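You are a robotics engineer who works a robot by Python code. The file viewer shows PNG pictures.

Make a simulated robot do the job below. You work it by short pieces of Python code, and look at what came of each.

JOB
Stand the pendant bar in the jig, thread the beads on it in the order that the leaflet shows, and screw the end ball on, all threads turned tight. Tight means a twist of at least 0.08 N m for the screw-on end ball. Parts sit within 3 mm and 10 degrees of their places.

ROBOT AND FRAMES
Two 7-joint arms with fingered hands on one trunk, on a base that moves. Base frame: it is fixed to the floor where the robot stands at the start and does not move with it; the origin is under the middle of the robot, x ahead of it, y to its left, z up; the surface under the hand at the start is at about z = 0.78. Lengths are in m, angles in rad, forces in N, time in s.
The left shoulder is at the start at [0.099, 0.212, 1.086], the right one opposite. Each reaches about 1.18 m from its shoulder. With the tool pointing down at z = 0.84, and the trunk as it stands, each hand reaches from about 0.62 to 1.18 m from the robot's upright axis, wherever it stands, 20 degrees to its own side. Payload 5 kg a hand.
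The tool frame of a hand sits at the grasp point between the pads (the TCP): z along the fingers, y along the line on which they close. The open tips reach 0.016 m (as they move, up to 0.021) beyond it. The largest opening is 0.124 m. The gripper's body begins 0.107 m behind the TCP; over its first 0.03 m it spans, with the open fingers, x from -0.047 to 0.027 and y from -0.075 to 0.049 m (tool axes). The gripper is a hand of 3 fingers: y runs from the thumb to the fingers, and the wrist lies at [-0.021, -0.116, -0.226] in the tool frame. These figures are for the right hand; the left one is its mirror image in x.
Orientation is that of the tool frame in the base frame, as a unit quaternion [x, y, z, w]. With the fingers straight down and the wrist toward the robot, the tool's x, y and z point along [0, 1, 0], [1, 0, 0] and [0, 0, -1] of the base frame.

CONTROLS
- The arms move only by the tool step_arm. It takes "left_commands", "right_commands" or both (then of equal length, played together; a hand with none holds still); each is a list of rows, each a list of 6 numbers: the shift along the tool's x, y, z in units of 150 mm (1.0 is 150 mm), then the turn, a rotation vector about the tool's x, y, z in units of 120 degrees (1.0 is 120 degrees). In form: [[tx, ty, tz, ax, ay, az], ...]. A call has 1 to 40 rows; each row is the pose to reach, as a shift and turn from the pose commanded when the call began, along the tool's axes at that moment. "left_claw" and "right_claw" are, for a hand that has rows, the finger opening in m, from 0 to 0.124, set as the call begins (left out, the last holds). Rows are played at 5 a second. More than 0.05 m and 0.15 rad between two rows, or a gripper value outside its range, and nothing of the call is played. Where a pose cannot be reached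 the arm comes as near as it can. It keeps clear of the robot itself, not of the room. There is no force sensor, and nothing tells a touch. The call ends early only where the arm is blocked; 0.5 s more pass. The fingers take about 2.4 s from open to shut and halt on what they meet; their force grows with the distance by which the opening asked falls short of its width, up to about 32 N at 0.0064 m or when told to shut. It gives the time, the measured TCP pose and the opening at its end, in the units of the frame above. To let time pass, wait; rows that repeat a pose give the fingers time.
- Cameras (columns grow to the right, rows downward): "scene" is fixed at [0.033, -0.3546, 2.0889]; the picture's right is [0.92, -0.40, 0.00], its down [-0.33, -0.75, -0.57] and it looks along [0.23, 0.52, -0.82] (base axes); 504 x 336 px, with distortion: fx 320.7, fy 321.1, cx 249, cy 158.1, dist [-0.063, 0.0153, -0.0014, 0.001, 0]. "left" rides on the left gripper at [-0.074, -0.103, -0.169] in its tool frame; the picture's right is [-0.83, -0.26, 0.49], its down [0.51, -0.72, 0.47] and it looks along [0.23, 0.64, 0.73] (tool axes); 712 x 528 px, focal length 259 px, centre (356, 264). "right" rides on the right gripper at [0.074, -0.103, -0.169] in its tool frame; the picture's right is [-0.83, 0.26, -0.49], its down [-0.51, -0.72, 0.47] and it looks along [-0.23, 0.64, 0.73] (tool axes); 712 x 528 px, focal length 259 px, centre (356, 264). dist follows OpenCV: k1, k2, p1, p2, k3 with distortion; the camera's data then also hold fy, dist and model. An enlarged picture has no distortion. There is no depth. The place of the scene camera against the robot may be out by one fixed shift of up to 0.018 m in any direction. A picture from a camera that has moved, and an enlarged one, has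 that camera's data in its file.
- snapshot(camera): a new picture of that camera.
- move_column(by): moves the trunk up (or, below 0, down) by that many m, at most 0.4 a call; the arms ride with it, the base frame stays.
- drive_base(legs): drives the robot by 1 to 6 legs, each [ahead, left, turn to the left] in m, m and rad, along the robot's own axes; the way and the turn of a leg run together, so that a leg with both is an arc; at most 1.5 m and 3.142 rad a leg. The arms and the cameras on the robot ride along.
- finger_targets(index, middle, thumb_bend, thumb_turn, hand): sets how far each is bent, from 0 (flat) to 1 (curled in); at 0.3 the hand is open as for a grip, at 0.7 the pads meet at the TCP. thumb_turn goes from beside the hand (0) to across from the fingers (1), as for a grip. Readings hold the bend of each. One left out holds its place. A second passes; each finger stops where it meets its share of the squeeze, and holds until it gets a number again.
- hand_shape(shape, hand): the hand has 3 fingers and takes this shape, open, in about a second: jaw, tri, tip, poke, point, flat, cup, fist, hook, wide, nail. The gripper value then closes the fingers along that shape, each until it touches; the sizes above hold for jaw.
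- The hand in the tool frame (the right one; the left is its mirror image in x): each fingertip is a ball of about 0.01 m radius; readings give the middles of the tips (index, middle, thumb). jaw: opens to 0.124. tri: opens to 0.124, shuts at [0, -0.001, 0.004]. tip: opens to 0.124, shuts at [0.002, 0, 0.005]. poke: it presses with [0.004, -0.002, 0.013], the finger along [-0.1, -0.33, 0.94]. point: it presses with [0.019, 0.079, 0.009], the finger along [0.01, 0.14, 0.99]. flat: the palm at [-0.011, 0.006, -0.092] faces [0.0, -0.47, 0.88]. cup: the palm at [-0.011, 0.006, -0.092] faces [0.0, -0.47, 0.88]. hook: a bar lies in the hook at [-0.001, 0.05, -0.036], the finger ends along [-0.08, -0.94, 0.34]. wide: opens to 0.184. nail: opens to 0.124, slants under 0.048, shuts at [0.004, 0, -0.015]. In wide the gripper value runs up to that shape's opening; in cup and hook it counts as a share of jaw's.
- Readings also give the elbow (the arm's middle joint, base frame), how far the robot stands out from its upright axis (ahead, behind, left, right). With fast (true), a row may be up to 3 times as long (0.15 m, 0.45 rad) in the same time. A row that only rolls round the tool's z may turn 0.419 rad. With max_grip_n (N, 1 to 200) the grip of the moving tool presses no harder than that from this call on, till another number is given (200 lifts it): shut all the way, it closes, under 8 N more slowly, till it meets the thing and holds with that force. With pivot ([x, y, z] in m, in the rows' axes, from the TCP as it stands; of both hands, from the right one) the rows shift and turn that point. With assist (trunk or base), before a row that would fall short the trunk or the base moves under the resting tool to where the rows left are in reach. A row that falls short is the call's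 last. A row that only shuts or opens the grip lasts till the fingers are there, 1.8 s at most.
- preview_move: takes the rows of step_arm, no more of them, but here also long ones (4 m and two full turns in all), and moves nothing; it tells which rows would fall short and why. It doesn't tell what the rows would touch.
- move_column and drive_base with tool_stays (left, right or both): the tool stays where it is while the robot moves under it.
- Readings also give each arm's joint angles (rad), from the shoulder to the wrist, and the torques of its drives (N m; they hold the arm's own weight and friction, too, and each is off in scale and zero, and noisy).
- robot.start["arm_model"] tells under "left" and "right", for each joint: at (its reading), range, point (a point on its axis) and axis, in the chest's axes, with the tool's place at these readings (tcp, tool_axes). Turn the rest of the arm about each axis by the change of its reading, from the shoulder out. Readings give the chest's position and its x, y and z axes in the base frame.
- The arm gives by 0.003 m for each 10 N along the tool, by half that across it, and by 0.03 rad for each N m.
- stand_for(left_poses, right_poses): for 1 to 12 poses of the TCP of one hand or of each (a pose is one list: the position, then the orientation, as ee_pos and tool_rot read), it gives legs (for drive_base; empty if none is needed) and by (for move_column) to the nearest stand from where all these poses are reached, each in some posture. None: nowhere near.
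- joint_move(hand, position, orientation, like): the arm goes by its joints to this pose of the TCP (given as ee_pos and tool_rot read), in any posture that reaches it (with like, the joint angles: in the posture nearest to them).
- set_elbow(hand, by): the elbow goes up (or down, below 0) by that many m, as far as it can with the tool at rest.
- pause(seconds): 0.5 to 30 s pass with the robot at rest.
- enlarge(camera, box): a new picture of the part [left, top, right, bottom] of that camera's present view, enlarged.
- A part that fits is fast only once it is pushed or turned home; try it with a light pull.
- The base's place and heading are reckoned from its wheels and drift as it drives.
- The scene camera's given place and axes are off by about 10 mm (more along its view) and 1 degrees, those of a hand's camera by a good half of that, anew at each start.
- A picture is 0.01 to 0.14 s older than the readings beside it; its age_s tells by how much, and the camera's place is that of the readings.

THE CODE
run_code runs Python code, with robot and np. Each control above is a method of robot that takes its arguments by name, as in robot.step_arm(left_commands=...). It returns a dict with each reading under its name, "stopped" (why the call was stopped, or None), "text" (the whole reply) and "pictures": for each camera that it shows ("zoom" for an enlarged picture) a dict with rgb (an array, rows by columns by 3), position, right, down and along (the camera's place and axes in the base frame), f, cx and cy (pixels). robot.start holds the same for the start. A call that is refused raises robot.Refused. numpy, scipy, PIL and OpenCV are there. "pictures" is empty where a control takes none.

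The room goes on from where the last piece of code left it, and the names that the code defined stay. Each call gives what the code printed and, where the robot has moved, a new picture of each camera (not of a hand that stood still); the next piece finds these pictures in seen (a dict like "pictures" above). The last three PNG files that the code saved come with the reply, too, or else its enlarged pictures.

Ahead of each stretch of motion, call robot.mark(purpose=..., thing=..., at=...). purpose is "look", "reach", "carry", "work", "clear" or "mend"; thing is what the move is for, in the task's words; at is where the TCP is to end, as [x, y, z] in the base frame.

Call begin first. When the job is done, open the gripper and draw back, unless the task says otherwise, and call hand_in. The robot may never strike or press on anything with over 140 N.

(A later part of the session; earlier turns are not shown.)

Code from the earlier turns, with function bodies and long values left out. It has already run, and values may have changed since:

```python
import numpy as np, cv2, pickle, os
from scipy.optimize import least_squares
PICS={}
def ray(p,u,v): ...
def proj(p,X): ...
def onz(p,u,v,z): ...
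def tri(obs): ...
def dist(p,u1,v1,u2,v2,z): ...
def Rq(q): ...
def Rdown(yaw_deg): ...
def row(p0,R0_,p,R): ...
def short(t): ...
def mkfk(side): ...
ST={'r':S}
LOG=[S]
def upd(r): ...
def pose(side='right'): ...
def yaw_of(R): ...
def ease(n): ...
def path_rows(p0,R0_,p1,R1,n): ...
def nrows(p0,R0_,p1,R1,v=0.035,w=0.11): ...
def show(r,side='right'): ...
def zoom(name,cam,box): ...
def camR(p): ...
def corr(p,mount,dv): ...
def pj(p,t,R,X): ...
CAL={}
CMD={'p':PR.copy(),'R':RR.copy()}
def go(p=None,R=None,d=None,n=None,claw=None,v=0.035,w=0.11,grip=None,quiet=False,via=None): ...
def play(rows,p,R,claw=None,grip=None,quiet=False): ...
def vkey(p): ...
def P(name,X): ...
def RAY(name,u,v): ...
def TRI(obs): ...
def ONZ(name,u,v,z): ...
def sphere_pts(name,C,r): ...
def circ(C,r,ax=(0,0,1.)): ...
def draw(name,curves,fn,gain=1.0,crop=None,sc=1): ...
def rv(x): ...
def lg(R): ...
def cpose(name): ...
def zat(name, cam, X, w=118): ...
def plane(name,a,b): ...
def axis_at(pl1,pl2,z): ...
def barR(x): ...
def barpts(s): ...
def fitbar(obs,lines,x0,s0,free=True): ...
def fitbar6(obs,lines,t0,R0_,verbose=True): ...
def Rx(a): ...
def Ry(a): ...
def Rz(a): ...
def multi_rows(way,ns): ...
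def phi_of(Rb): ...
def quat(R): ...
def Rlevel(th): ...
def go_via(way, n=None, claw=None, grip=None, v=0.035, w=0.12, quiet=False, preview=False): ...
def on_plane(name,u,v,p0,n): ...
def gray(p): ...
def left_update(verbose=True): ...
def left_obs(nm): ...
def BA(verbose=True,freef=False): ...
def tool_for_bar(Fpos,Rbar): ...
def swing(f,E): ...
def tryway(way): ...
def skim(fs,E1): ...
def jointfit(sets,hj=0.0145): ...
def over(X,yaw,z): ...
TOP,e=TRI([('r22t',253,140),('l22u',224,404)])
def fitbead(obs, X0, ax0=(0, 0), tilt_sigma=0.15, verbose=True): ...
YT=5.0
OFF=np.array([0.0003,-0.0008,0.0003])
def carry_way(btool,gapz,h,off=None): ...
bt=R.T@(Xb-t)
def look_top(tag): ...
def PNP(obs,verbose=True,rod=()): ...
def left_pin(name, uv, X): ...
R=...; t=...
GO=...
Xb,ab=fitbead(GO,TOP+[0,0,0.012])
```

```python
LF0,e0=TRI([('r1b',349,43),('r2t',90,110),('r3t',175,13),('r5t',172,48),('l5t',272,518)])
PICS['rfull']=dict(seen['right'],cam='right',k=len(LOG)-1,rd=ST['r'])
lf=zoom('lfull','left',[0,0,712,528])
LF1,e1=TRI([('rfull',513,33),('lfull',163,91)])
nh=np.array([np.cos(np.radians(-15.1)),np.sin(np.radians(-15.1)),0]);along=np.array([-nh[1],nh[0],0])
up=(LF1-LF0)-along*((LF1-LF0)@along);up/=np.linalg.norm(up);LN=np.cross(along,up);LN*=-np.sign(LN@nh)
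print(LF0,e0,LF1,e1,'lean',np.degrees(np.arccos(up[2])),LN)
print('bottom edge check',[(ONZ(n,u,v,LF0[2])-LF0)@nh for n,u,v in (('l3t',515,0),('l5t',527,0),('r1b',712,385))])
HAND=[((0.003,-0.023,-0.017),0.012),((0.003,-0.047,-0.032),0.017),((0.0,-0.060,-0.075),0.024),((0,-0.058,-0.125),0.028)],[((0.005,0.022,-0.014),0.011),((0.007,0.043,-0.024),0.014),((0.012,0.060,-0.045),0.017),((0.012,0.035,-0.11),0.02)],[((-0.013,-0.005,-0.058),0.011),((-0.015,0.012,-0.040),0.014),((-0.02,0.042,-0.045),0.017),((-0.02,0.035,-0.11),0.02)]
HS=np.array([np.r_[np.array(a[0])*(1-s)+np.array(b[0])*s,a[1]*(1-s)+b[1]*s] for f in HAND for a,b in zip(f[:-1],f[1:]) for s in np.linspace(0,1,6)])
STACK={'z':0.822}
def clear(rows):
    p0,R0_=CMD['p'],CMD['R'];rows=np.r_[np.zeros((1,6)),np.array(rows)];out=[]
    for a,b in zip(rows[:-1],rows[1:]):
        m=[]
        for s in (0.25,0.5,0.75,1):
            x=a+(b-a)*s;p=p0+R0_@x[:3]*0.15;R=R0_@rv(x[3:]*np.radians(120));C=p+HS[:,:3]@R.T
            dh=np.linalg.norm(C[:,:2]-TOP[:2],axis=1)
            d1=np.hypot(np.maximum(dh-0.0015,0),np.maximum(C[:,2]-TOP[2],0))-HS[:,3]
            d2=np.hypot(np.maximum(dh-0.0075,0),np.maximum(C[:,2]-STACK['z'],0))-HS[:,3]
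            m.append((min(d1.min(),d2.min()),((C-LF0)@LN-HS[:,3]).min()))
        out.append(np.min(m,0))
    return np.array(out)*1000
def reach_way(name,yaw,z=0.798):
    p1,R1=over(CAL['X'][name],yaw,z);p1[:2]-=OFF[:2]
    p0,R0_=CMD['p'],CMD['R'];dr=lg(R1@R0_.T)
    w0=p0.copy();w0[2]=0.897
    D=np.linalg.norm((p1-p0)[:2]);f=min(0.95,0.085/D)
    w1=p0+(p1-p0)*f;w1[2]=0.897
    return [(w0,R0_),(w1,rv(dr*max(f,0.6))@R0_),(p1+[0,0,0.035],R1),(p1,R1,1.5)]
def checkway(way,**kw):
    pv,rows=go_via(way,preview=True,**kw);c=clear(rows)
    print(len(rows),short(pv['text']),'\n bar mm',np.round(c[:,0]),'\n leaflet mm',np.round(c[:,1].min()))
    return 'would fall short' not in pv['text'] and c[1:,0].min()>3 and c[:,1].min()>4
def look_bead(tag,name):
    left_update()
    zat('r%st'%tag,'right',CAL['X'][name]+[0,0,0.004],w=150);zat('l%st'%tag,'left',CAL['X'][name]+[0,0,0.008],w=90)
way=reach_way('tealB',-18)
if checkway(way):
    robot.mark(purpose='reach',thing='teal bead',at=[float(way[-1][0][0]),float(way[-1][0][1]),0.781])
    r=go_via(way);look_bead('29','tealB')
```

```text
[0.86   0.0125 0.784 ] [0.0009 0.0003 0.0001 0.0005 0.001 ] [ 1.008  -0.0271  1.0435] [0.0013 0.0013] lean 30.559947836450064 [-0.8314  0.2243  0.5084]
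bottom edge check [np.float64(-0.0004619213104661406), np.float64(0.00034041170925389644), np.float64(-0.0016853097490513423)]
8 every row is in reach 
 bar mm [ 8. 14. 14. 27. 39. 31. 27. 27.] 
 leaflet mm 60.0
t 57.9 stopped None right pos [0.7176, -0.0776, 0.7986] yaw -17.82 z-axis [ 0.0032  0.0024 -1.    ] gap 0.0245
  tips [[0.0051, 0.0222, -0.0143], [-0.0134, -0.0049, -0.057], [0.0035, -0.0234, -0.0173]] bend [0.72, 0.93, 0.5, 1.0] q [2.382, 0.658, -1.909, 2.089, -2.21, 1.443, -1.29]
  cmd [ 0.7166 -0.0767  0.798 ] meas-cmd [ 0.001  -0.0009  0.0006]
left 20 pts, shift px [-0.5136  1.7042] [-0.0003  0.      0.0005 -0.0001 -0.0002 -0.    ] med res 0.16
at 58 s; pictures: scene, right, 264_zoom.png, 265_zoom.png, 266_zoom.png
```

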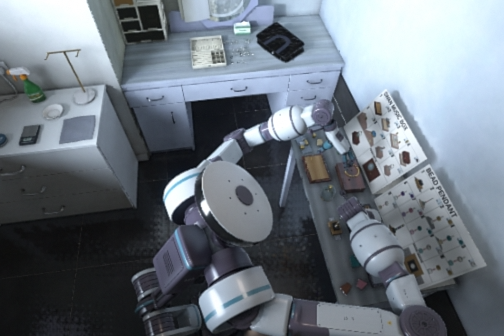

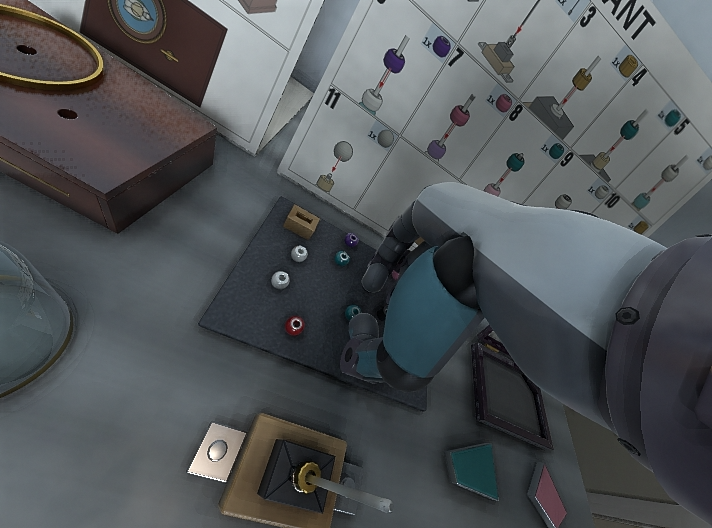

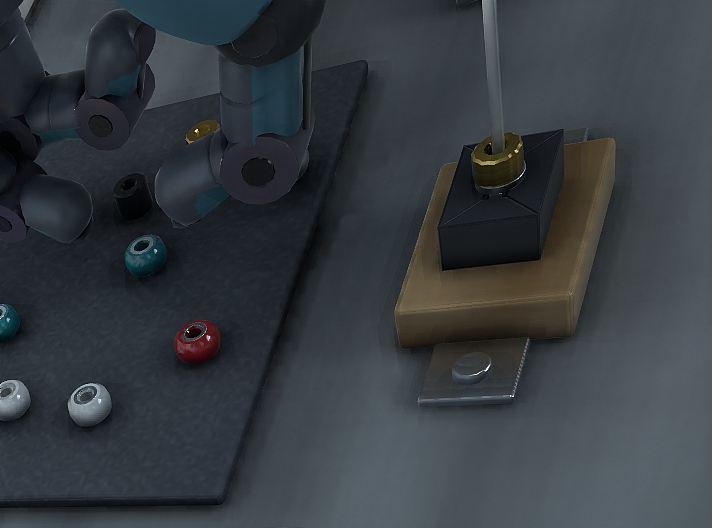

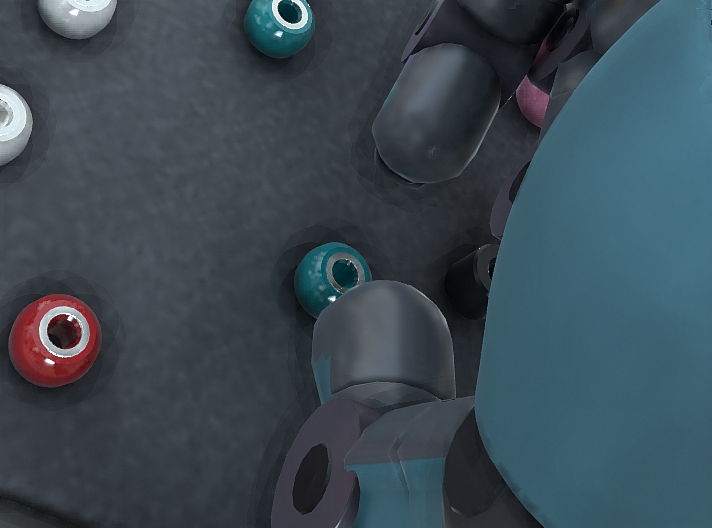

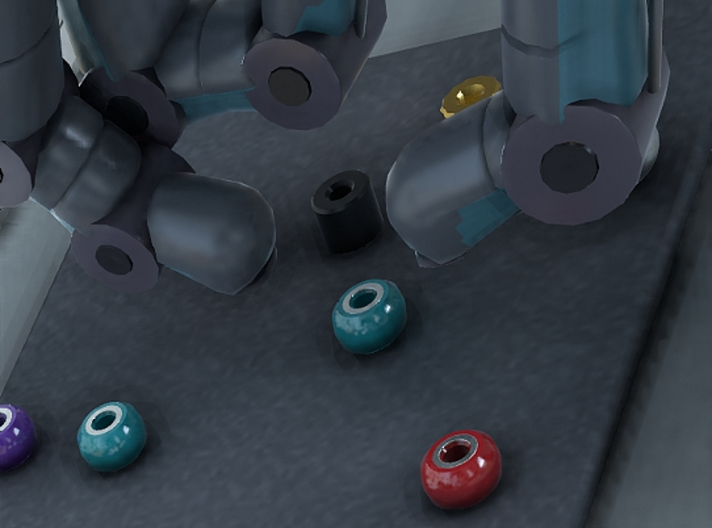

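```python
def pick(name,t,R,tag,zmat=0.7815,aim=(0.0045,-0.0015)):
    b=R.T@(CAL['X'][name]-t);print('bead in tool',b)
    d=R@np.array([b[0]-aim[0],b[1]-aim[1],0]);d[2]=zmat-t[2]-0.0008
    print('move',d)
    if np.linalg.norm(d[:2])>0.004: print('too far off');return
    go(d=d,n=3);go(n=1,claw=0.0,grip=5)
    robot.mark(purpose='carry',thing=THING[name],at=[0.616,-0.036,0.87])
    go(d=[0,0,0.018],n=3)
    left_update();Xb=CAL['X'][name]+[0,0,0.016]
    zoom('r%sk'%tag,'right',[235,215,395,365]);zoom('r%st'%tag,'right',[339,283,389,320]);zat('l%st'%tag,'left',Xb,w=45)
THING=dict(goldA='gold bead',goldB='gold bead',tealA='teal bead',tealB='teal bead',whiteA='white bead',whiteB='white bead',purple='purple bead',pink='pink bead',ball='end ball')
t,R=PNP({'r29t':dict(red=(64,331),tealB=(345,273),tealA=(289,11))})
pick('tealB',t,R,'30')
```

```text
pnp ('right', 35) [-0.0003 -0.0002  0.001  -0.0002 -0.0005 -0.0009] res [-0.2 -0.2 -0.1  0.7  0.4 -0.4] tool-cmd [ 0.0012 -0.0011  0.0004]
bead in tool [ 0.0042 -0.0017  0.0023]
move [-0.0003 -0.0002 -0.0177]
t 58.9 stopped None right pos [0.7167, -0.0776, 0.7817] yaw -17.82 z-axis [ 0.0032  0.0024 -1.    ] gap 0.0248
  tips [[0.0051, 0.0222, -0.0143], [-0.0134, -0.0049, -0.057], [0.0035, -0.0234, -0.0173]] bend [0.72, 0.93, 0.5, 1.0] q [2.356, 0.654, -1.92, 2.086, -2.241, 1.435, -1.276]
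  cmd [ 0.7163 -0.0769  0.7803] meas-cmd [ 0.0004 -0.0007  0.0014]
t 60.4 stopped None right pos [0.7178, -0.0784, 0.7802] yaw -17.82 z-axis [ 0.0032  0.0024 -1.    ] gap 0.0086
  tips [[0.0054, 0.0121, -0.0149], [-0.0119, -0.0041, -0.0633], [0.003, -0.0162, -0.0178]] bend [0.74, 0.96, 0.5, 1.0] q [2.356, 0.654, -1.922, 2.086, -2.241, 1.435, -1.276]
  cmd [ 0.7163 -0.0769  0.7803] meas-cmd [ 0.0015 -0.0015 -0.0001]
t 61.5 stopped None right pos [0.7165, -0.0777, 0.7985] yaw -17.82 z-axis [ 0.0032  0.0024 -1.    ] gap 0.007
  tips [[0.0054, 0.0121, -0.0149], [-0.0124, -0.0035, -0.0673], [0.003, -0.0162, -0.0178]] bend [0.75, 0.99, 0.5, 1.0] q [2.377, 0.66, -1.902, 2.094, -2.211, 1.45, -1.292]
  cmd [ 0.7163 -0.0769  0.7983] meas-cmd [ 0.0002 -0.0008  0.0002]
left 16 pts, shift px [-0.2393 -0.3063] [ 0.0001  0.0003  0.0002  0.0002 -0.0003 -0.0007] med res 0.24
at 61 s; pictures: scene, right, 272_zoom.png, 273_zoom.png, 274_zoom.png
```

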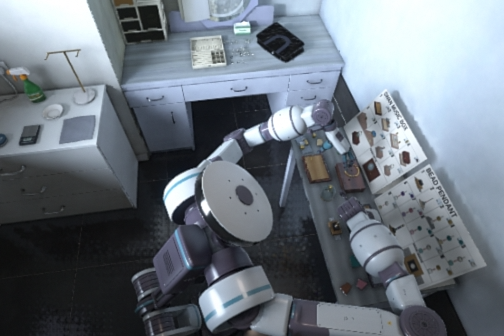

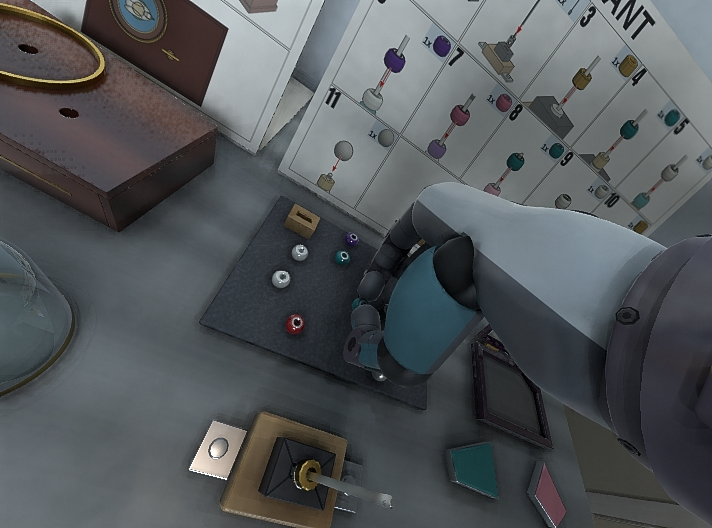

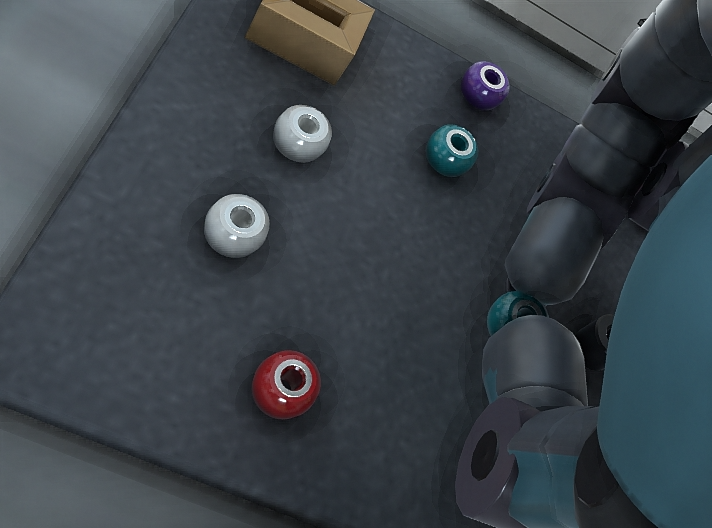

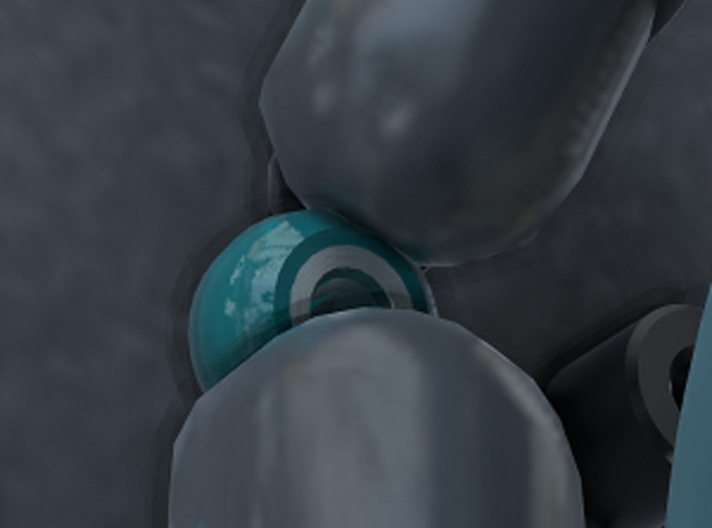

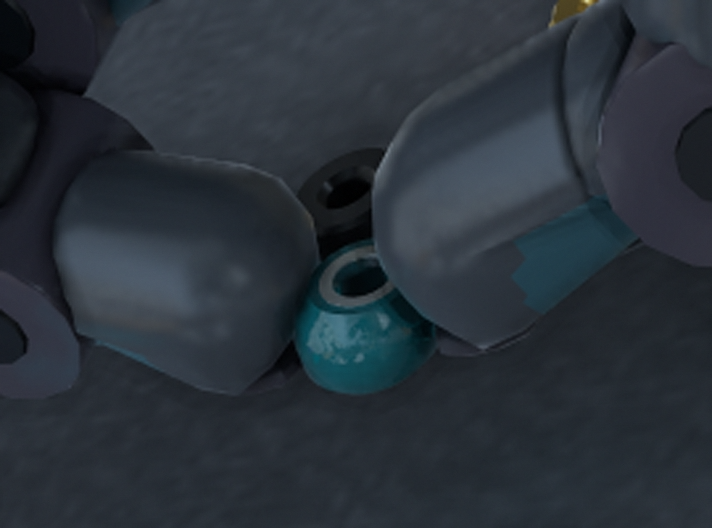

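```python
def fitbead(obs,X0,ax0=(0,0),tilt_sigma=0.2,verbose=True):
    # obs: (picture, radius, depth under the top, [points]); radius 0 = centre point; radius<0 = outline of a ball
    th=np.linspace(0,2*np.pi,240)
    def frame(x):
        a=np.array([x[3],x[4],1.]);a/=np.linalg.norm(a);e1=np.cross(a,[0,1.,0]);e1/=np.linalg.norm(e1);return a,e1,np.cross(a,e1)
    def res(x):
        a,e1,e2=frame(x);out=[(x[3:5]-ax0)/tilt_sigma]
        for n,r_,h,pts in obs:
            w=1555/max(PICS[n]['f'],1555);pts=np.array(pts,float)
            if r_==0: out.append((P(n,x[:3]-a*h)-pts[0])*w);continue
            if r_<0:
                for q in pts:
                    o,d=RAY(n,*q);c=x[:3]-a*h-o;out.append([(np.linalg.norm(np.cross(c,d))+r_)/np.linalg.norm(c)*1555])
                continue
            c=P(n,x[:3]-a*h+r_*(np.outer(np.cos(th),e1)+np.outer(np.sin(th),e2)));cc=P(n,x[:3]-a*h)
            for q in pts:
                d=np.linalg.norm(c-q,axis=1);i=d[:-1].argmin();tn=c[i+1]-c[i-1 if i else -2];nn=np.array([tn[1],-tn[0]]);nn/=np.linalg.norm(nn)
                if nn@(c[i]-cc)<0: nn=-nn
                out.append([nn@(q-c[i])*w])
        return np.concatenate(out)
    s=least_squares(res,np.r_[X0,ax0],x_scale=[1e-3]*3+[0.1]*2,loss='soft_l1')
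    if verbose: print('res',np.round(s.fun[2:],1))
    return s.x[:3],frame(s.x)[0]
t,R=PNP({'r30k':dict(red=(293,377),whiteB=(242,216),whiteA=(309,123),tealA=(459,141),purple=(492,76),h3=(375,12))})
BO=[('r30t',0.0041,0,[(290,305),(300,272),(325,249),(350,245),(385,258),(408,290)]),('r30t',0.0027,0,[(310,305),(325,275),(347,268),(375,280),(392,305)]),('r30t',-0.0068,0.0044,[(190,335),(203,280),(240,232),(290,211),(200,385)]),
('l30t',0.0041,0,[(320,290),(335,263),(360,250),(335,305),(360,305),(388,288)]),('l30t',0,0,[(359,277)]),('l30t',-0.0068,0.0044,[(295,340),(312,378),(355,396),(400,381),(430,352)])]
Xb,ab=fitbead(BO,CAL['X']['tealB']+[0,0,0.016]);bt=R.T@(Xb-t);at=R.T@ab;print('in tool',bt,'axis',at)
for n in ('r30t','l30t'): draw(n,[(circ(Xb,0.0041,ab),(0,255,0)),(sphere_pts(n,Xb-ab*0.0044,0.0068),(0,255,0)),(circ(Xb-ab*0.0088,0.0027,ab),(255,0,0))],'o_%s.png'%n,gain=1.6)
```

```text
pnp ('right', 38) [0.0002 0.0014 0.0003 0.0005 0.     0.001 ] res [ 0.4 -0.4  0.  -0.1 -0.6  0.8  0.4  0.7  0.4  0.4 -1.1 -1.8] tool-cmd [ 0.0003 -0.0005  0.0002]
res [ 0.2 -0.7 -1.1 -1.   0.2  0.3  0.9  0.2 -0.5 -0.5  0.4  0.7 -0.3  0.1 -0.1  1.8  0.7  0.4  0.5  0.7  0.  -2.6  2.9 -0.1  1.   1.1 -0.2 -1.7 -1.4]
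in tool [ 0.0054 -0.0025 -0.0132] axis [-0.0848 -0.1476 -0.9854]
at 61 s; pictures: o_r30t.png, o_l30t.png
```

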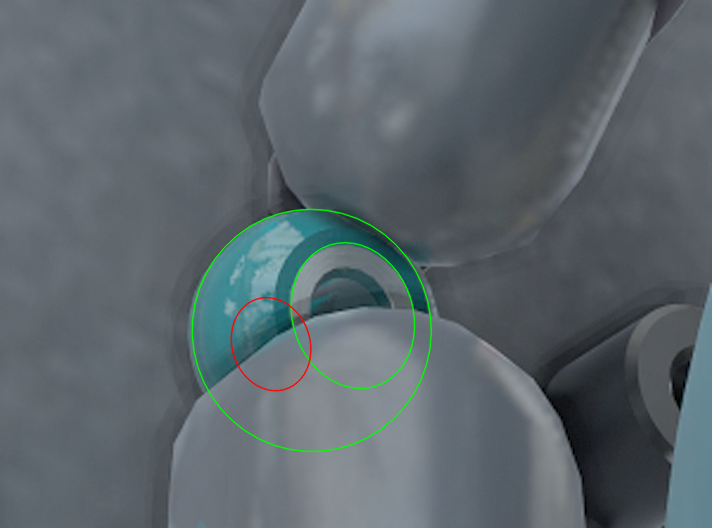

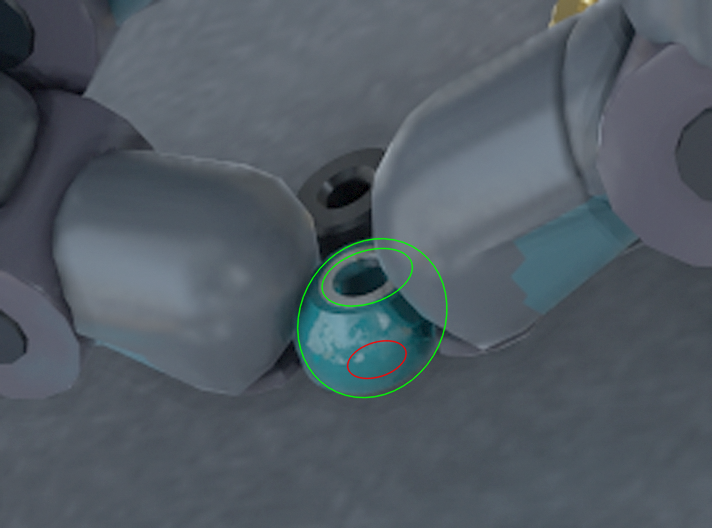

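```python
OFF=np.array([0.0005,-0.0009,0.0007])
def upright(at,yaw,frac=1.0):
    R1=Rdown(yaw);a=R1@at;w=np.cross(a,[0,0,1.]);s=np.linalg.norm(w)
    return (rv(w/s*np.arcsin(s)*frac) if s>1e-6 else np.eye(3))@R1
def carry_way(bt,at,gapz,h,yaw=None):
    R1=upright(at,YT if yaw is None else yaw);p1=TOP+[0,0,gapz]-R1@(bt-at*h)-OFF
    p0,R0_=CMD['p'],CMD['R'];hi=p1[2]+0.014
    dr=lg(R1@R0_.T);D=np.linalg.norm((p1-p0)[:2])
    f=0.0 if D<0.13 else 0.15
    w1=p0+(p1-p0)*f;w1[2]=p0[2]+0.65*(hi-p0[2])
    w2=p0+(p1-p0)*max(0.15,1-0.095/D);w2[2]=hi
    return [(w1,rv(dr*(0.0 if D<0.13 else 0.25))@R0_),(w2,rv(dr*0.6)@R0_),(p1+[0,0,0.011],R1,1.5),(p1,R1,1.6)]
way=carry_way(bt,at,0.004,0.0088)
if checkway(way,v=0.03):
    r=go_via(way,v=0.03);look_top('31')
```

```text
11 every row is in reach 
 bar mm [27. 29. 37. 46. 52. 46. 27. 20. 19. 16. 13.] 
 leaflet mm 63.0
t 64.1 stopped None right pos [0.6135, -0.039, 0.8874] yaw 4.53 z-axis [-0.1384 -0.0948 -0.9858] gap 0.0069
  tips [[0.0054, 0.0121, -0.0149], [-0.0124, -0.0035, -0.0673], [0.003, -0.0162, -0.0178]] bend [0.75, 0.99, 0.5, 1.0] q [2.505, 0.674, -1.789, 2.241, -1.913, 1.433, -1.649]
  cmd [ 0.6141 -0.0376  0.8885] meas-cmd [-0.0006 -0.0014 -0.0011]
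left 23 pts, shift px [-0.3105 -0.196 ] [-0.0001  0.0001  0.0001  0.      0.0003  0.0004] med res 0.12
at 64 s; pictures: scene, right, 279_zoom.png, 280_zoom.png, 281_zoom.png
```

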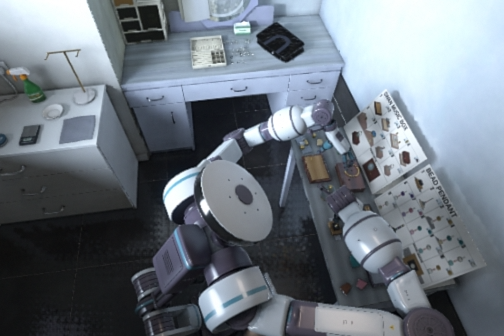

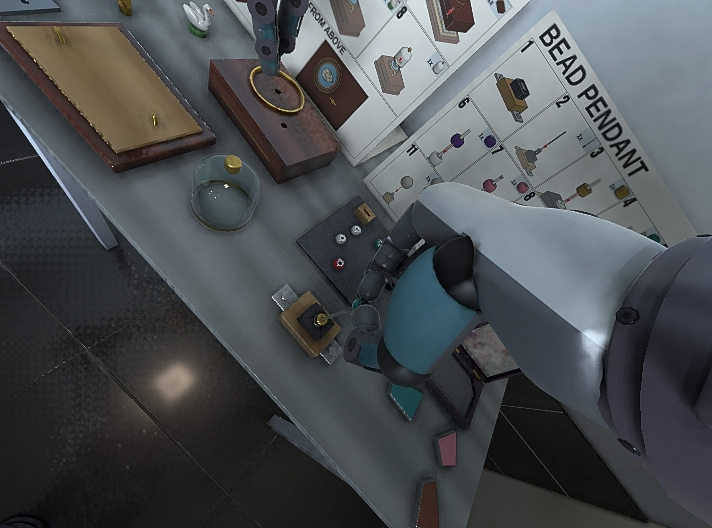

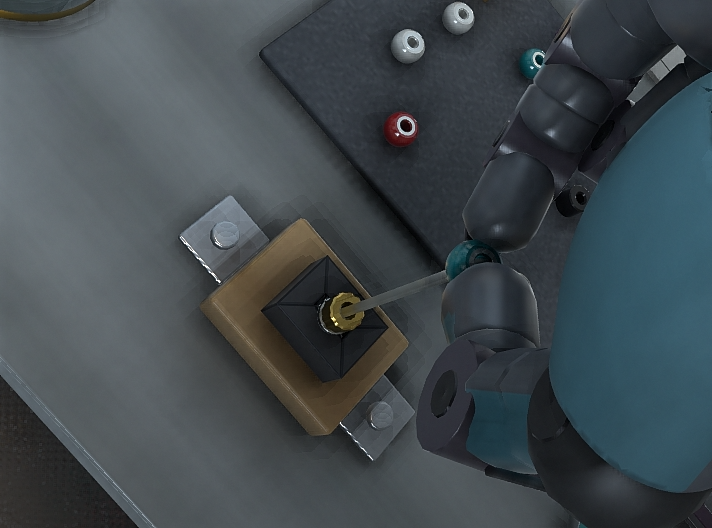

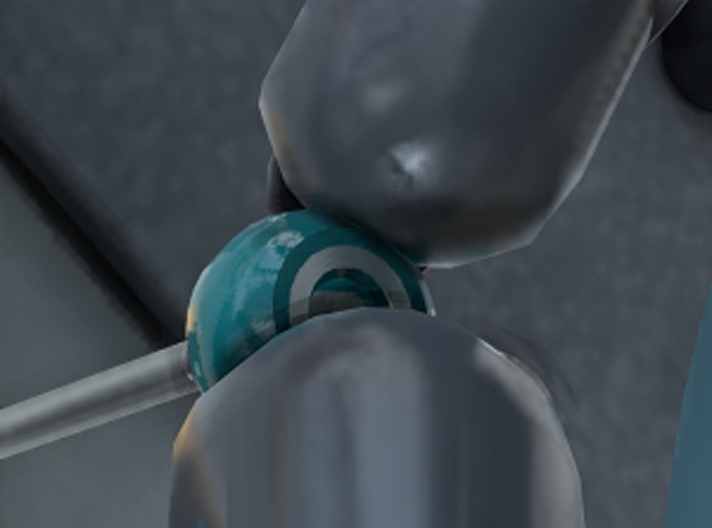

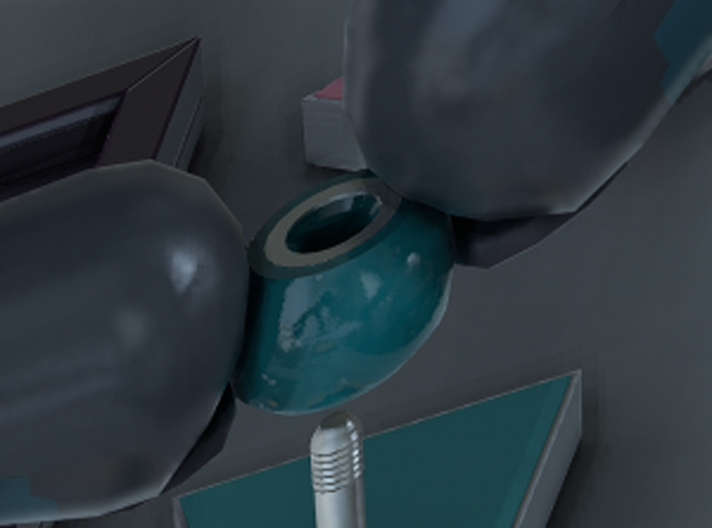

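```python
t,R=PNP({'r31k':dict(j1=(278,303),j2=(326,255),j3=(388,326),j4=(342,377),red=(406,126),whiteB=(412,43),whiteA=(462,15))},rod=[('r31t',0,433),('r31t',185,368)])
left_pin('l31t',(337,419),TOP)
BO=[('r31t',0.0041,0,[(289,305),(299,272),(325,248),(350,244),(385,258),(408,290)]),('r31t',0.0027,0,[(309,305),(325,275),(347,268),(375,280),(391,305)]),('r31t',-0.0068,0.0044,[(188,335),(203,275),(240,232),(290,211),(200,385)]),
('l31t',0.0041,0,[(264,252),(290,213),(330,187),(370,177),(398,195),(375,231),(330,258),(285,266)]),('l31t',0,0,[(333,222)]),('l31t',-0.0068,0.0044,[(236,385),(452,250),(449,300),(425,345),(255,406)])]
Xb,ab=fitbead(BO,TOP+[0,0,0.013]);print('in tool',R.T@(Xb-t),'axis',ab,'bottom - top',Xb-ab*0.0088-TOP,'middle - top',Xb-ab*0.0044-TOP, 'by the old in-hand place',t+R@(bt-at*0.0088)-TOP)
draw('l31t',[(circ(Xb,0.0041,ab),(0,255,0)),(sphere_pts('l31t',Xb-ab*0.0044,0.0068),(0,255,0)),(circ(Xb-ab*0.0088,0.0027,ab),(255,0,0)),(circ(Xb-ab*0.0088,0.005,ab),(255,255,0)),(np.array([TOP,TOP+[0,0,0.015]]),(255,0,255))],'o1.png',gain=1.6)
```

```text
pnp ('right', 39) [-0.0019  0.002   0.0019 -0.0006  0.0002 -0.0008] res [-0.8  0.7  2.   0.6 -0.2  0.8 -0.8  1.4 -0.1 -0.   0.5 -0.8  0.9 -0.6 -0.   0.7] tool-cmd [-0.     -0.001   0.0013]
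left pin px [-0.6556  2.3749]
res [-0.3 -0.9 -0.5  0.2  1.5  1.8  0.3 -0.   0.2  0.8  1.3  0.5 -0.   0.1  0.4  0.7 -1.7 -0.7  0.5  0.2 -1.1  0.7  1.1 -0.  -1.4 -0.2 -0.   0.1  1.9  1.7  0.4]
in tool [ 0.0052 -0.0021 -0.0125] axis [ 0.0055 -0.0028  1.    ] bottom - top [-0.0003 -0.0003  0.0038] middle - top [-0.0003 -0.0003  0.0082] by the old in-hand place [-0.0005 -0.0001  0.0046]
at 64 s; pictures: o1.png
```

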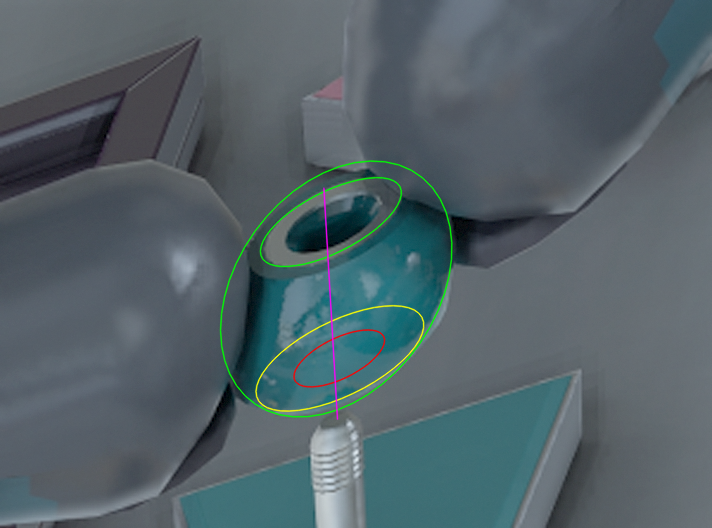

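```python
def lower(Xb,ab,h,tag,through=0.004):
    e=Xb-ab*h*0.7-TOP;d=np.array([-e[0],-e[1],-(Xb[2]-TOP[2])-through]);print('move',d)
    if np.linalg.norm(d[:2])>0.0012:
        go_via([(CMD['p']+[d[0],d[1],-0.001],CMD['R'],1.3),(CMD['p']+d,CMD['R'],3)])
    else:
        go_via([(CMD['p']+[d[0],d[1],-0.003],CMD['R'],1.0),(CMD['p']+d,CMD['R'],2.5)])
    zoom('r%st'%tag,'right',[339,283,389,320]);zoom('l%st'%tag,'left',[485,48,535,85])
lower(Xb,ab,0.0088,'32')
```

```text
move [ 0.0003  0.0003 -0.0166]
t 65.5 stopped None right pos [0.614, -0.0378, 0.8714] yaw 4.53 z-axis [-0.1384 -0.0948 -0.9858] gap 0.0069
  tips [[0.0054, 0.0121, -0.0149], [-0.0124, -0.0035, -0.0673], [0.003, -0.0162, -0.0178]] bend [0.75, 0.99, 0.5, 1.0] q [2.478, 0.667, -1.803, 2.243, -1.948, 1.426, -1.632]
  cmd [ 0.6144 -0.0373  0.8719] meas-cmd [-0.0004 -0.0005 -0.0005]
at 66 s; pictures: scene, right, 284_zoom.png, 285_zoom.png
```

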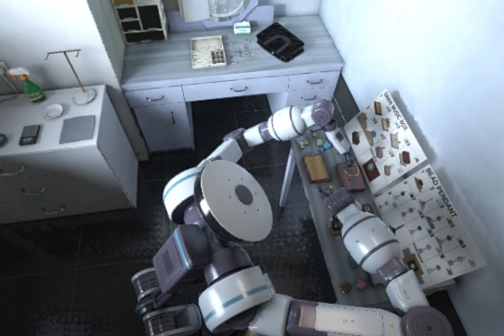

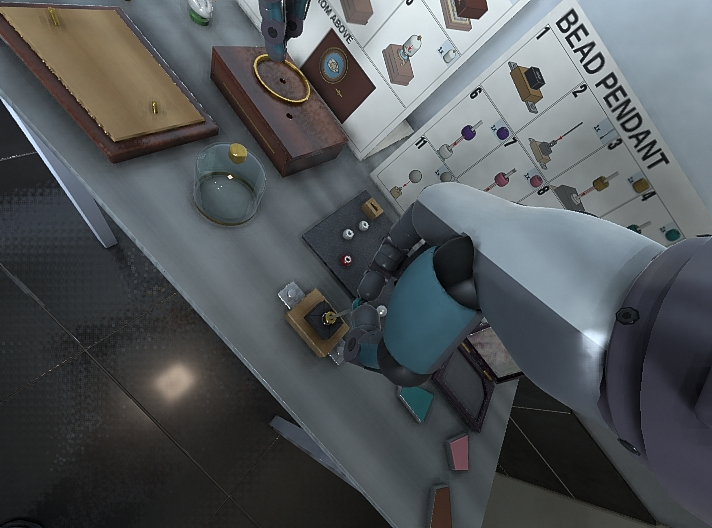

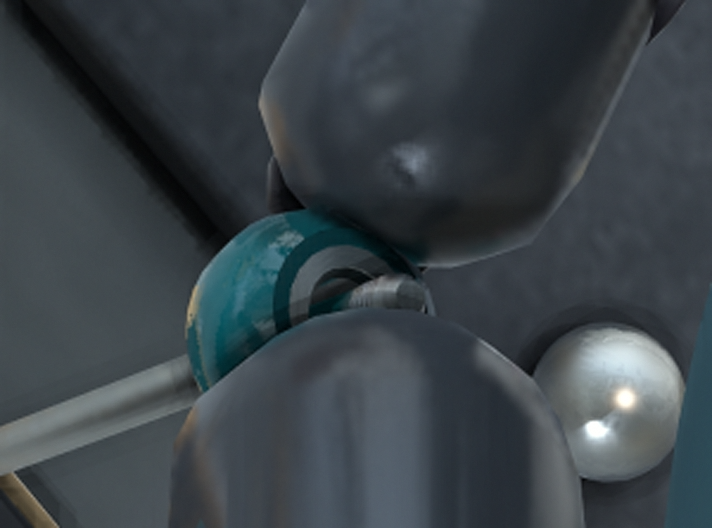

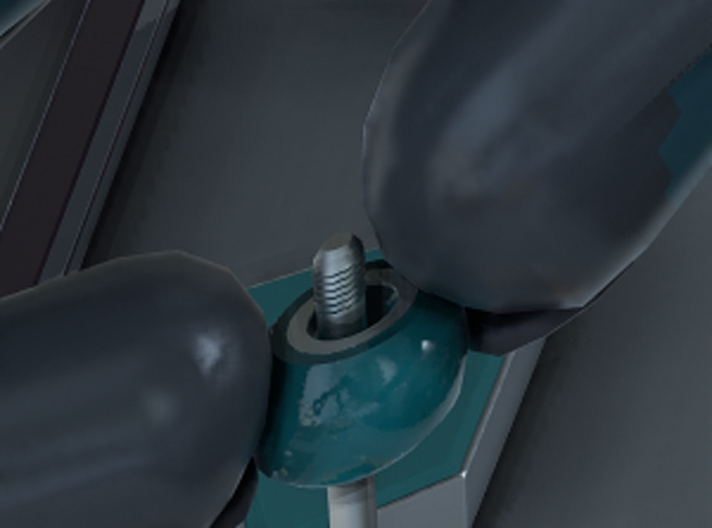

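```python
def release(name):
    robot.mark(purpose='clear',thing=THING[name],at=[float(x) for x in CMD['p']])
    go(n=1,claw=0.024)
    STACK['z']+=0.009;LEFT.discard(name)
LEFT={'tealB','whiteA','whiteB','purple','pink','tealA','goldB','ball','red','black'}
release('tealB')
zoom('l33t','left',[450,45,590,160])
PICS['rfull']=dict(ST['r']['pictures']['right'],cam='right',k=len(LOG)-1,rd=ST['r'])
print('lid',TRI([('rfull',287,149),('lfull',399,232)]),[ONZ('rfull',u,v,0.805) for u,v in ((287,149),(347,122),(210,47))])
def room(name,yaw):
    R=Rdown(yaw);out=[]
    pts={n:(CAL['X'][n],0.007) for n in LEFT if n!=name};pts.update({h:(CAL['X'][h],0.0) for h in ('h1','h2','h3','h4')})
    for n,(X,r_) in pts.items():
        b=R.T@(X-CAL['X'][name]);c=np.hypot(max(abs(b[0])-0.011,0),max(abs(b[1])-0.045,0))-r_
        out.append((round(c*1000),n))
    return sorted(out)[:3]
for y in (50,56,62,68): print(y,room('whiteA',y))
way=reach_way('whiteA',62);checkway(way)
```

```text
t 67.0 stopped None right pos [0.6139, -0.0379, 0.8714] yaw 4.54 z-axis [-0.1371 -0.0933 -0.9862] gap 0.0248
  tips [[0.005, 0.0223, -0.0135], [-0.0128, -0.0039, -0.0571], [0.0034, -0.0229, -0.0171]] bend [0.72, 0.93, 0.5, 1.0] q [2.478, 0.668, -1.803, 2.244, -1.948, 1.426, -1.632]
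  cmd [ 0.6144 -0.0373  0.8719] meas-cmd [-0.0005 -0.0006 -0.0005]
Traceback (most recent call last):
  File "code84", line 9, in <module>
    PICS['rfull']=dict(ST['r']['pictures']['right'],cam='right',k=len(LOG)-1,rd=ST['r'])
                       ~~~~~~~~~~~~~~~~~~~^^^^^^^^^
KeyError: 'right'
at 67 s; pictures: scene, right, 288_zoom.png
```

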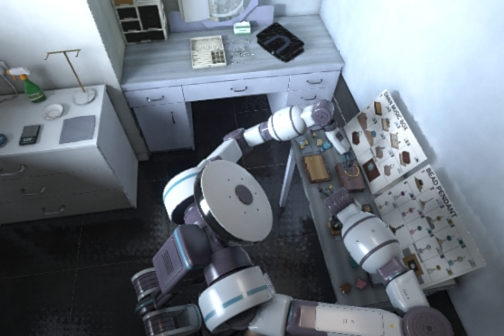

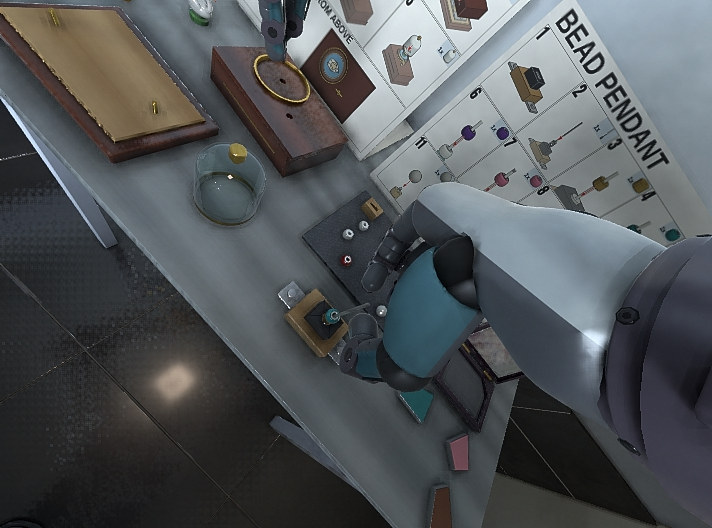

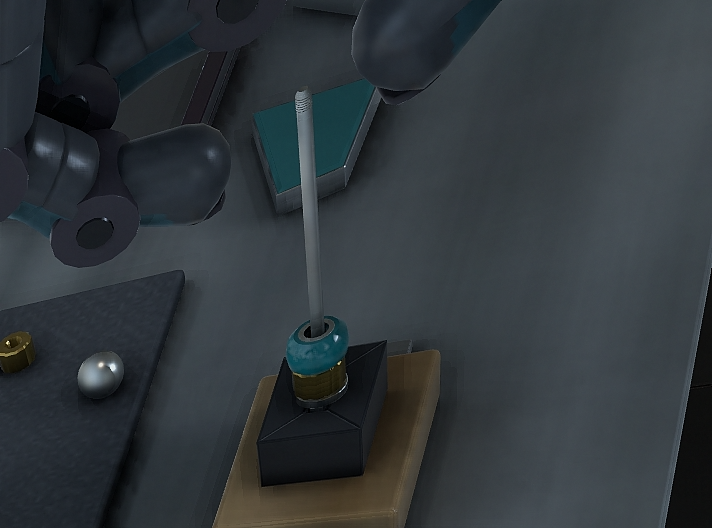

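```python
PICS['rfull']=dict(seen['right'],cam='right',k=len(LOG)-1,rd=ST['r'])
print('lid',TRI([('rfull',287,149),('lfull',399,232)]),[ONZ('rfull',u,v,0.805) for u,v in ((287,149),(347,122),(210,47))])
def room(name,yaw):
    R=Rdown(yaw);out=[]
    pts={n:(CAL['X'][n],0.007) for n in LEFT if n!=name};pts.update({h:(CAL['X'][h],0.0) for h in ('h1','h2','h3','h4')})
    for n,(X,r_) in pts.items():
        b=R.T@(X-CAL['X'][name]);c=np.hypot(max(abs(b[0])-0.011,0),max(abs(b[1])-0.045,0))-r_
        out.append((round(c*1000),n))
    return sorted(out)[:3]
for y in (50,56,62,68): print(y,room('whiteA',y))
way=reach_way('whiteA',62);checkway(way)
```

```text
lid (array([0.7369, 0.1087, 0.832 ]), array([0.0007, 0.0007])) [array([0.764 , 0.1162, 0.805 ]), array([0.8878, 0.0891, 0.805 ]), array([0.8071, 0.2553, 0.805 ])]
50 [(0, 'h1'), (10, 'h4'), (12, 'whiteB')]
56 [(2, 'h1'), (11, 'h4'), (12, 'tealA')]
62 [(5, 'h1'), (8, 'tealA'), (11, 'h4')]
68 [(5, 'tealA'), (8, 'h1'), (11, 'h4')]
12 right hand would fall short: row 10, 11, 12 (row 10: joint 7 at its end (1 is at the shoulder); short by 0.019 m and 0.087 rad; another posture of the arm reaches the last pose; with assist the robot looks for a place from which the rows are in reach) 
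 bar mm [  8.  18.  16.  16.  19.  32.  46.  62.  83.  99. 105. 104.] 
 leaflet mm 59.0
at 67 s; pictures: scene
```

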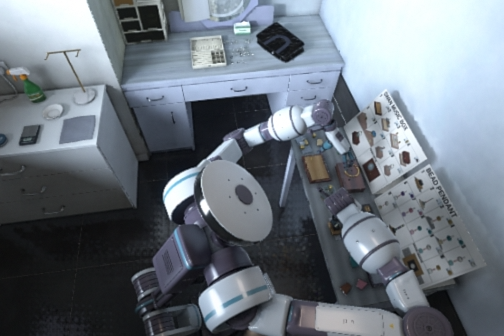

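```python
for nm in ('whiteA','whiteB'):
    for y in (58,55,52):
        print(nm,y,room(nm,y),end=' ');tryway(reach_way(nm,y))
```

```text
whiteA 58 [(3, 'h1'), (11, 'h4'), (11, 'tealA')] 12 right hand would fall short: row 11, 12 (row 11: joint 7 at its end (1 is at the shoulder); short by 0.01 m and 0.017 rad; another posture of the arm reaches the last pose; with assist the robot looks for a place from which the rows are in reach)
whiteA 55 [(2, 'h1'), (11, 'h4'), (12, 'tealA')] 12 every row is in reach
whiteA 52 [(0, 'h1'), (10, 'h4'), (13, 'whiteB')] 11 every row is in reach
whiteB 58 [(2, 'red'), (13, 'whiteA'), (34, 'h1')] 12 every row is in reach
whiteB 55 [(1, 'red'), (13, 'whiteA'), (33, 'h1')] 12 every row is in reach
whiteB 52 [(-1, 'red'), (13, 'whiteA'), (31, 'h1')] 11 every row is in reach
at 67 s; pictures: scene
```

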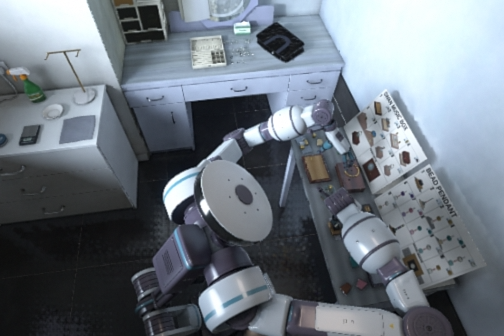

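```python
way=reach_way('whiteA',55)
way[-1]=(way[-1][0]+way[-1][1][:,0]*0.001+[0,0,0.002],way[-1][1],1.5)
tryway(way+[(way[-1][0]-[0,0,0.02],way[-1][1],2)])
if checkway(way):
    robot.mark(purpose='reach',thing='white bead',at=[float(way[-1][0][0]),float(way[-1][0][1]),0.781])
    r=go_via(way);look_bead('34','whiteA');zoom('r34k','right',[150,230,370,440])
```

```text
14 every row is in reach
11 every row is in reach 
 bar mm [ 8. 18. 16. 15. 24. 38. 53. 73. 92. 98. 96.] 
 leaflet mm 58.0
t 69.7 stopped None right pos [0.7637, -0.0206, 0.7987] yaw 54.98 z-axis [-0.0012 -0.0038 -1.    ] gap 0.0246
  tips [[0.005, 0.0223, -0.0135], [-0.0128, -0.0039, -0.0571], [0.0034, -0.0229, -0.0171]] bend [0.72, 0.93, 0.5, 1.0] q [2.241, 0.712, -1.761, 1.81, -1.696, 0.768, -2.95]
  cmd [ 0.7645 -0.0205  0.8   ] meas-cmd [-0.0008 -0.0001 -0.0013]
left 25 pts, shift px [-1.4691 -0.7524] [-0.0001 -0.0001  0.      0.0009  0.0004 -0.0004] med res 0.20
at 70 s; pictures: scene, right, 303_zoom.png, 304_zoom.png, 305_zoom.png
```

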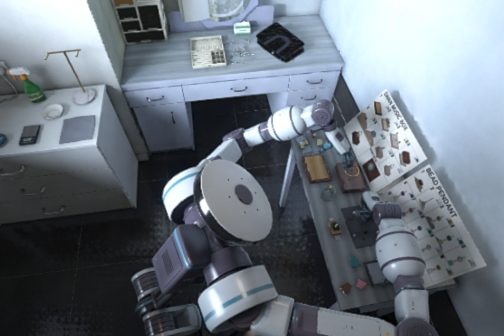

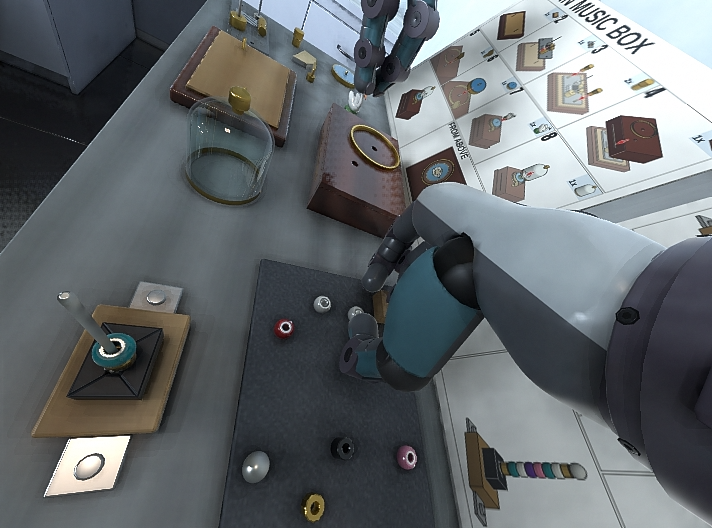

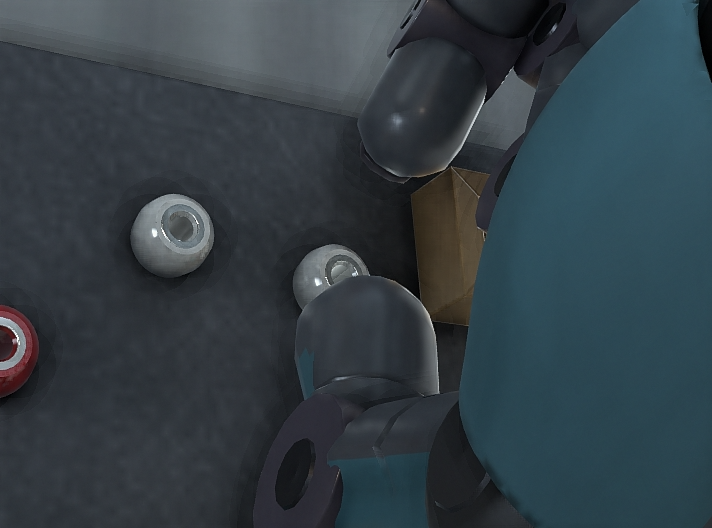

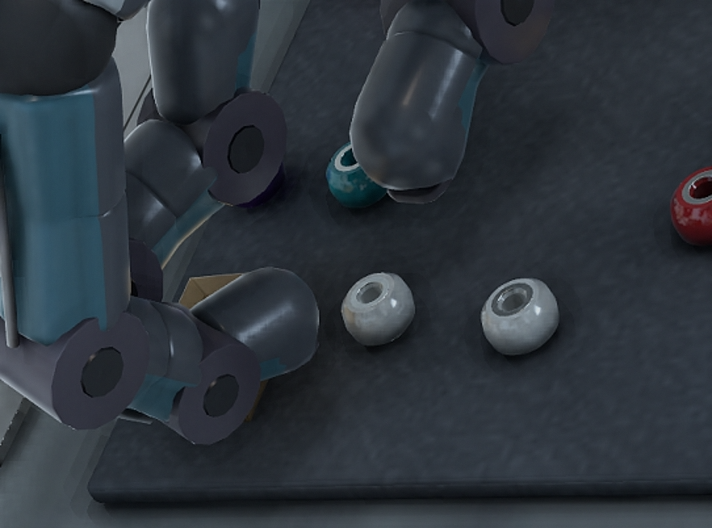

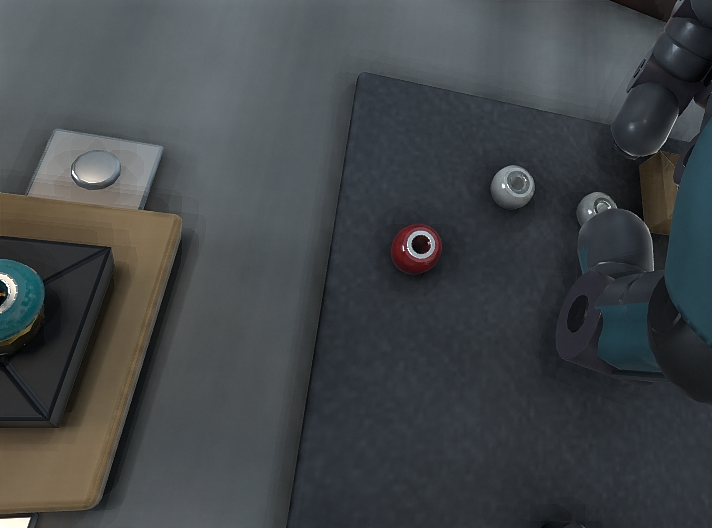

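```python
t,R=PNP({'r34t':dict(whiteB=(181,227),whiteA=(343,274),h1=(451,166)),'r34k':dict(red=(421,244),j2=(112,247),j3=(49,421))})
print('holder corner in tool',R.T@(CAL['X']['h1']-t))
pick('whiteA',t,R,'35',aim=(0.0036,-0.0015))
```

```text
pnp ('right', 42) [-0.0017 -0.0001  0.002   0.0001  0.0006 -0.0023] res [ 1.2 -2.9  0.4  0.9 -0.7  1.2  0.3  0.3 -2.   1.3  0.1 -1.6] tool-cmd [-0.0009  0.0004 -0.001 ]
holder corner in tool [-0.0113  0.0282 -0.0026]
bead in tool [ 0.0013 -0.0011  0.003 ]
move [ 0.0021 -0.001  -0.0183]
t 70.6 stopped None right pos [0.7664, -0.0222, 0.7808] yaw 54.98 z-axis [-0.0006 -0.0019 -1.    ] gap 0.0246
  tips [[0.005, 0.0223, -0.0135], [-0.0128, -0.0039, -0.0571], [0.0034, -0.0229, -0.0171]] bend [0.72, 0.93, 0.5, 1.0] q [2.217, 0.71, -1.765, 1.796, -1.71, 0.752, -2.96]
  cmd [ 0.7667 -0.0215  0.7817] meas-cmd [-0.0003 -0.0007 -0.0009]
t 72.3 stopped None right pos [0.7672, -0.0243, 0.7827] yaw 54.98 z-axis [ 0.0013 -0.0025 -1.    ] gap 0.0052
  tips [[0.0065, 0.0113, -0.0149], [-0.0122, -0.0044, -0.0636], [0.0027, -0.0165, -0.0168]] bend [0.75, 0.97, 0.5, 1.0] q [2.218, 0.712, -1.765, 1.796, -1.71, 0.752, -2.958]
  cmd [ 0.7667 -0.0215  0.7817] meas-cmd [ 0.0005 -0.0028  0.001 ]
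t 73.4 stopped None right pos [0.7675, -0.023, 0.8005] yaw 54.98 z-axis [ 0.0013 -0.0025 -1.    ] gap 0.0045
  tips [[0.0065, 0.0113, -0.0149], [-0.0118, -0.0039, -0.0681], [0.0027, -0.0165, -0.0168]] bend [0.75, 0.99, 0.5, 1.0] q [2.234, 0.714, -1.751, 1.801, -1.691, 0.773, -2.964]
  cmd [ 0.7667 -0.0215  0.7997] meas-cmd [ 0.0008 -0.0015  0.0008]
left 25 pts, shift px [-0.1707 -0.3081] [ 0.      0.0002  0.0003  0.0005 -0.0003 -0.0005] med res 0.18
at 73 s; pictures: scene, right, 311_zoom.png, 312_zoom.png, 313_zoom.png
```

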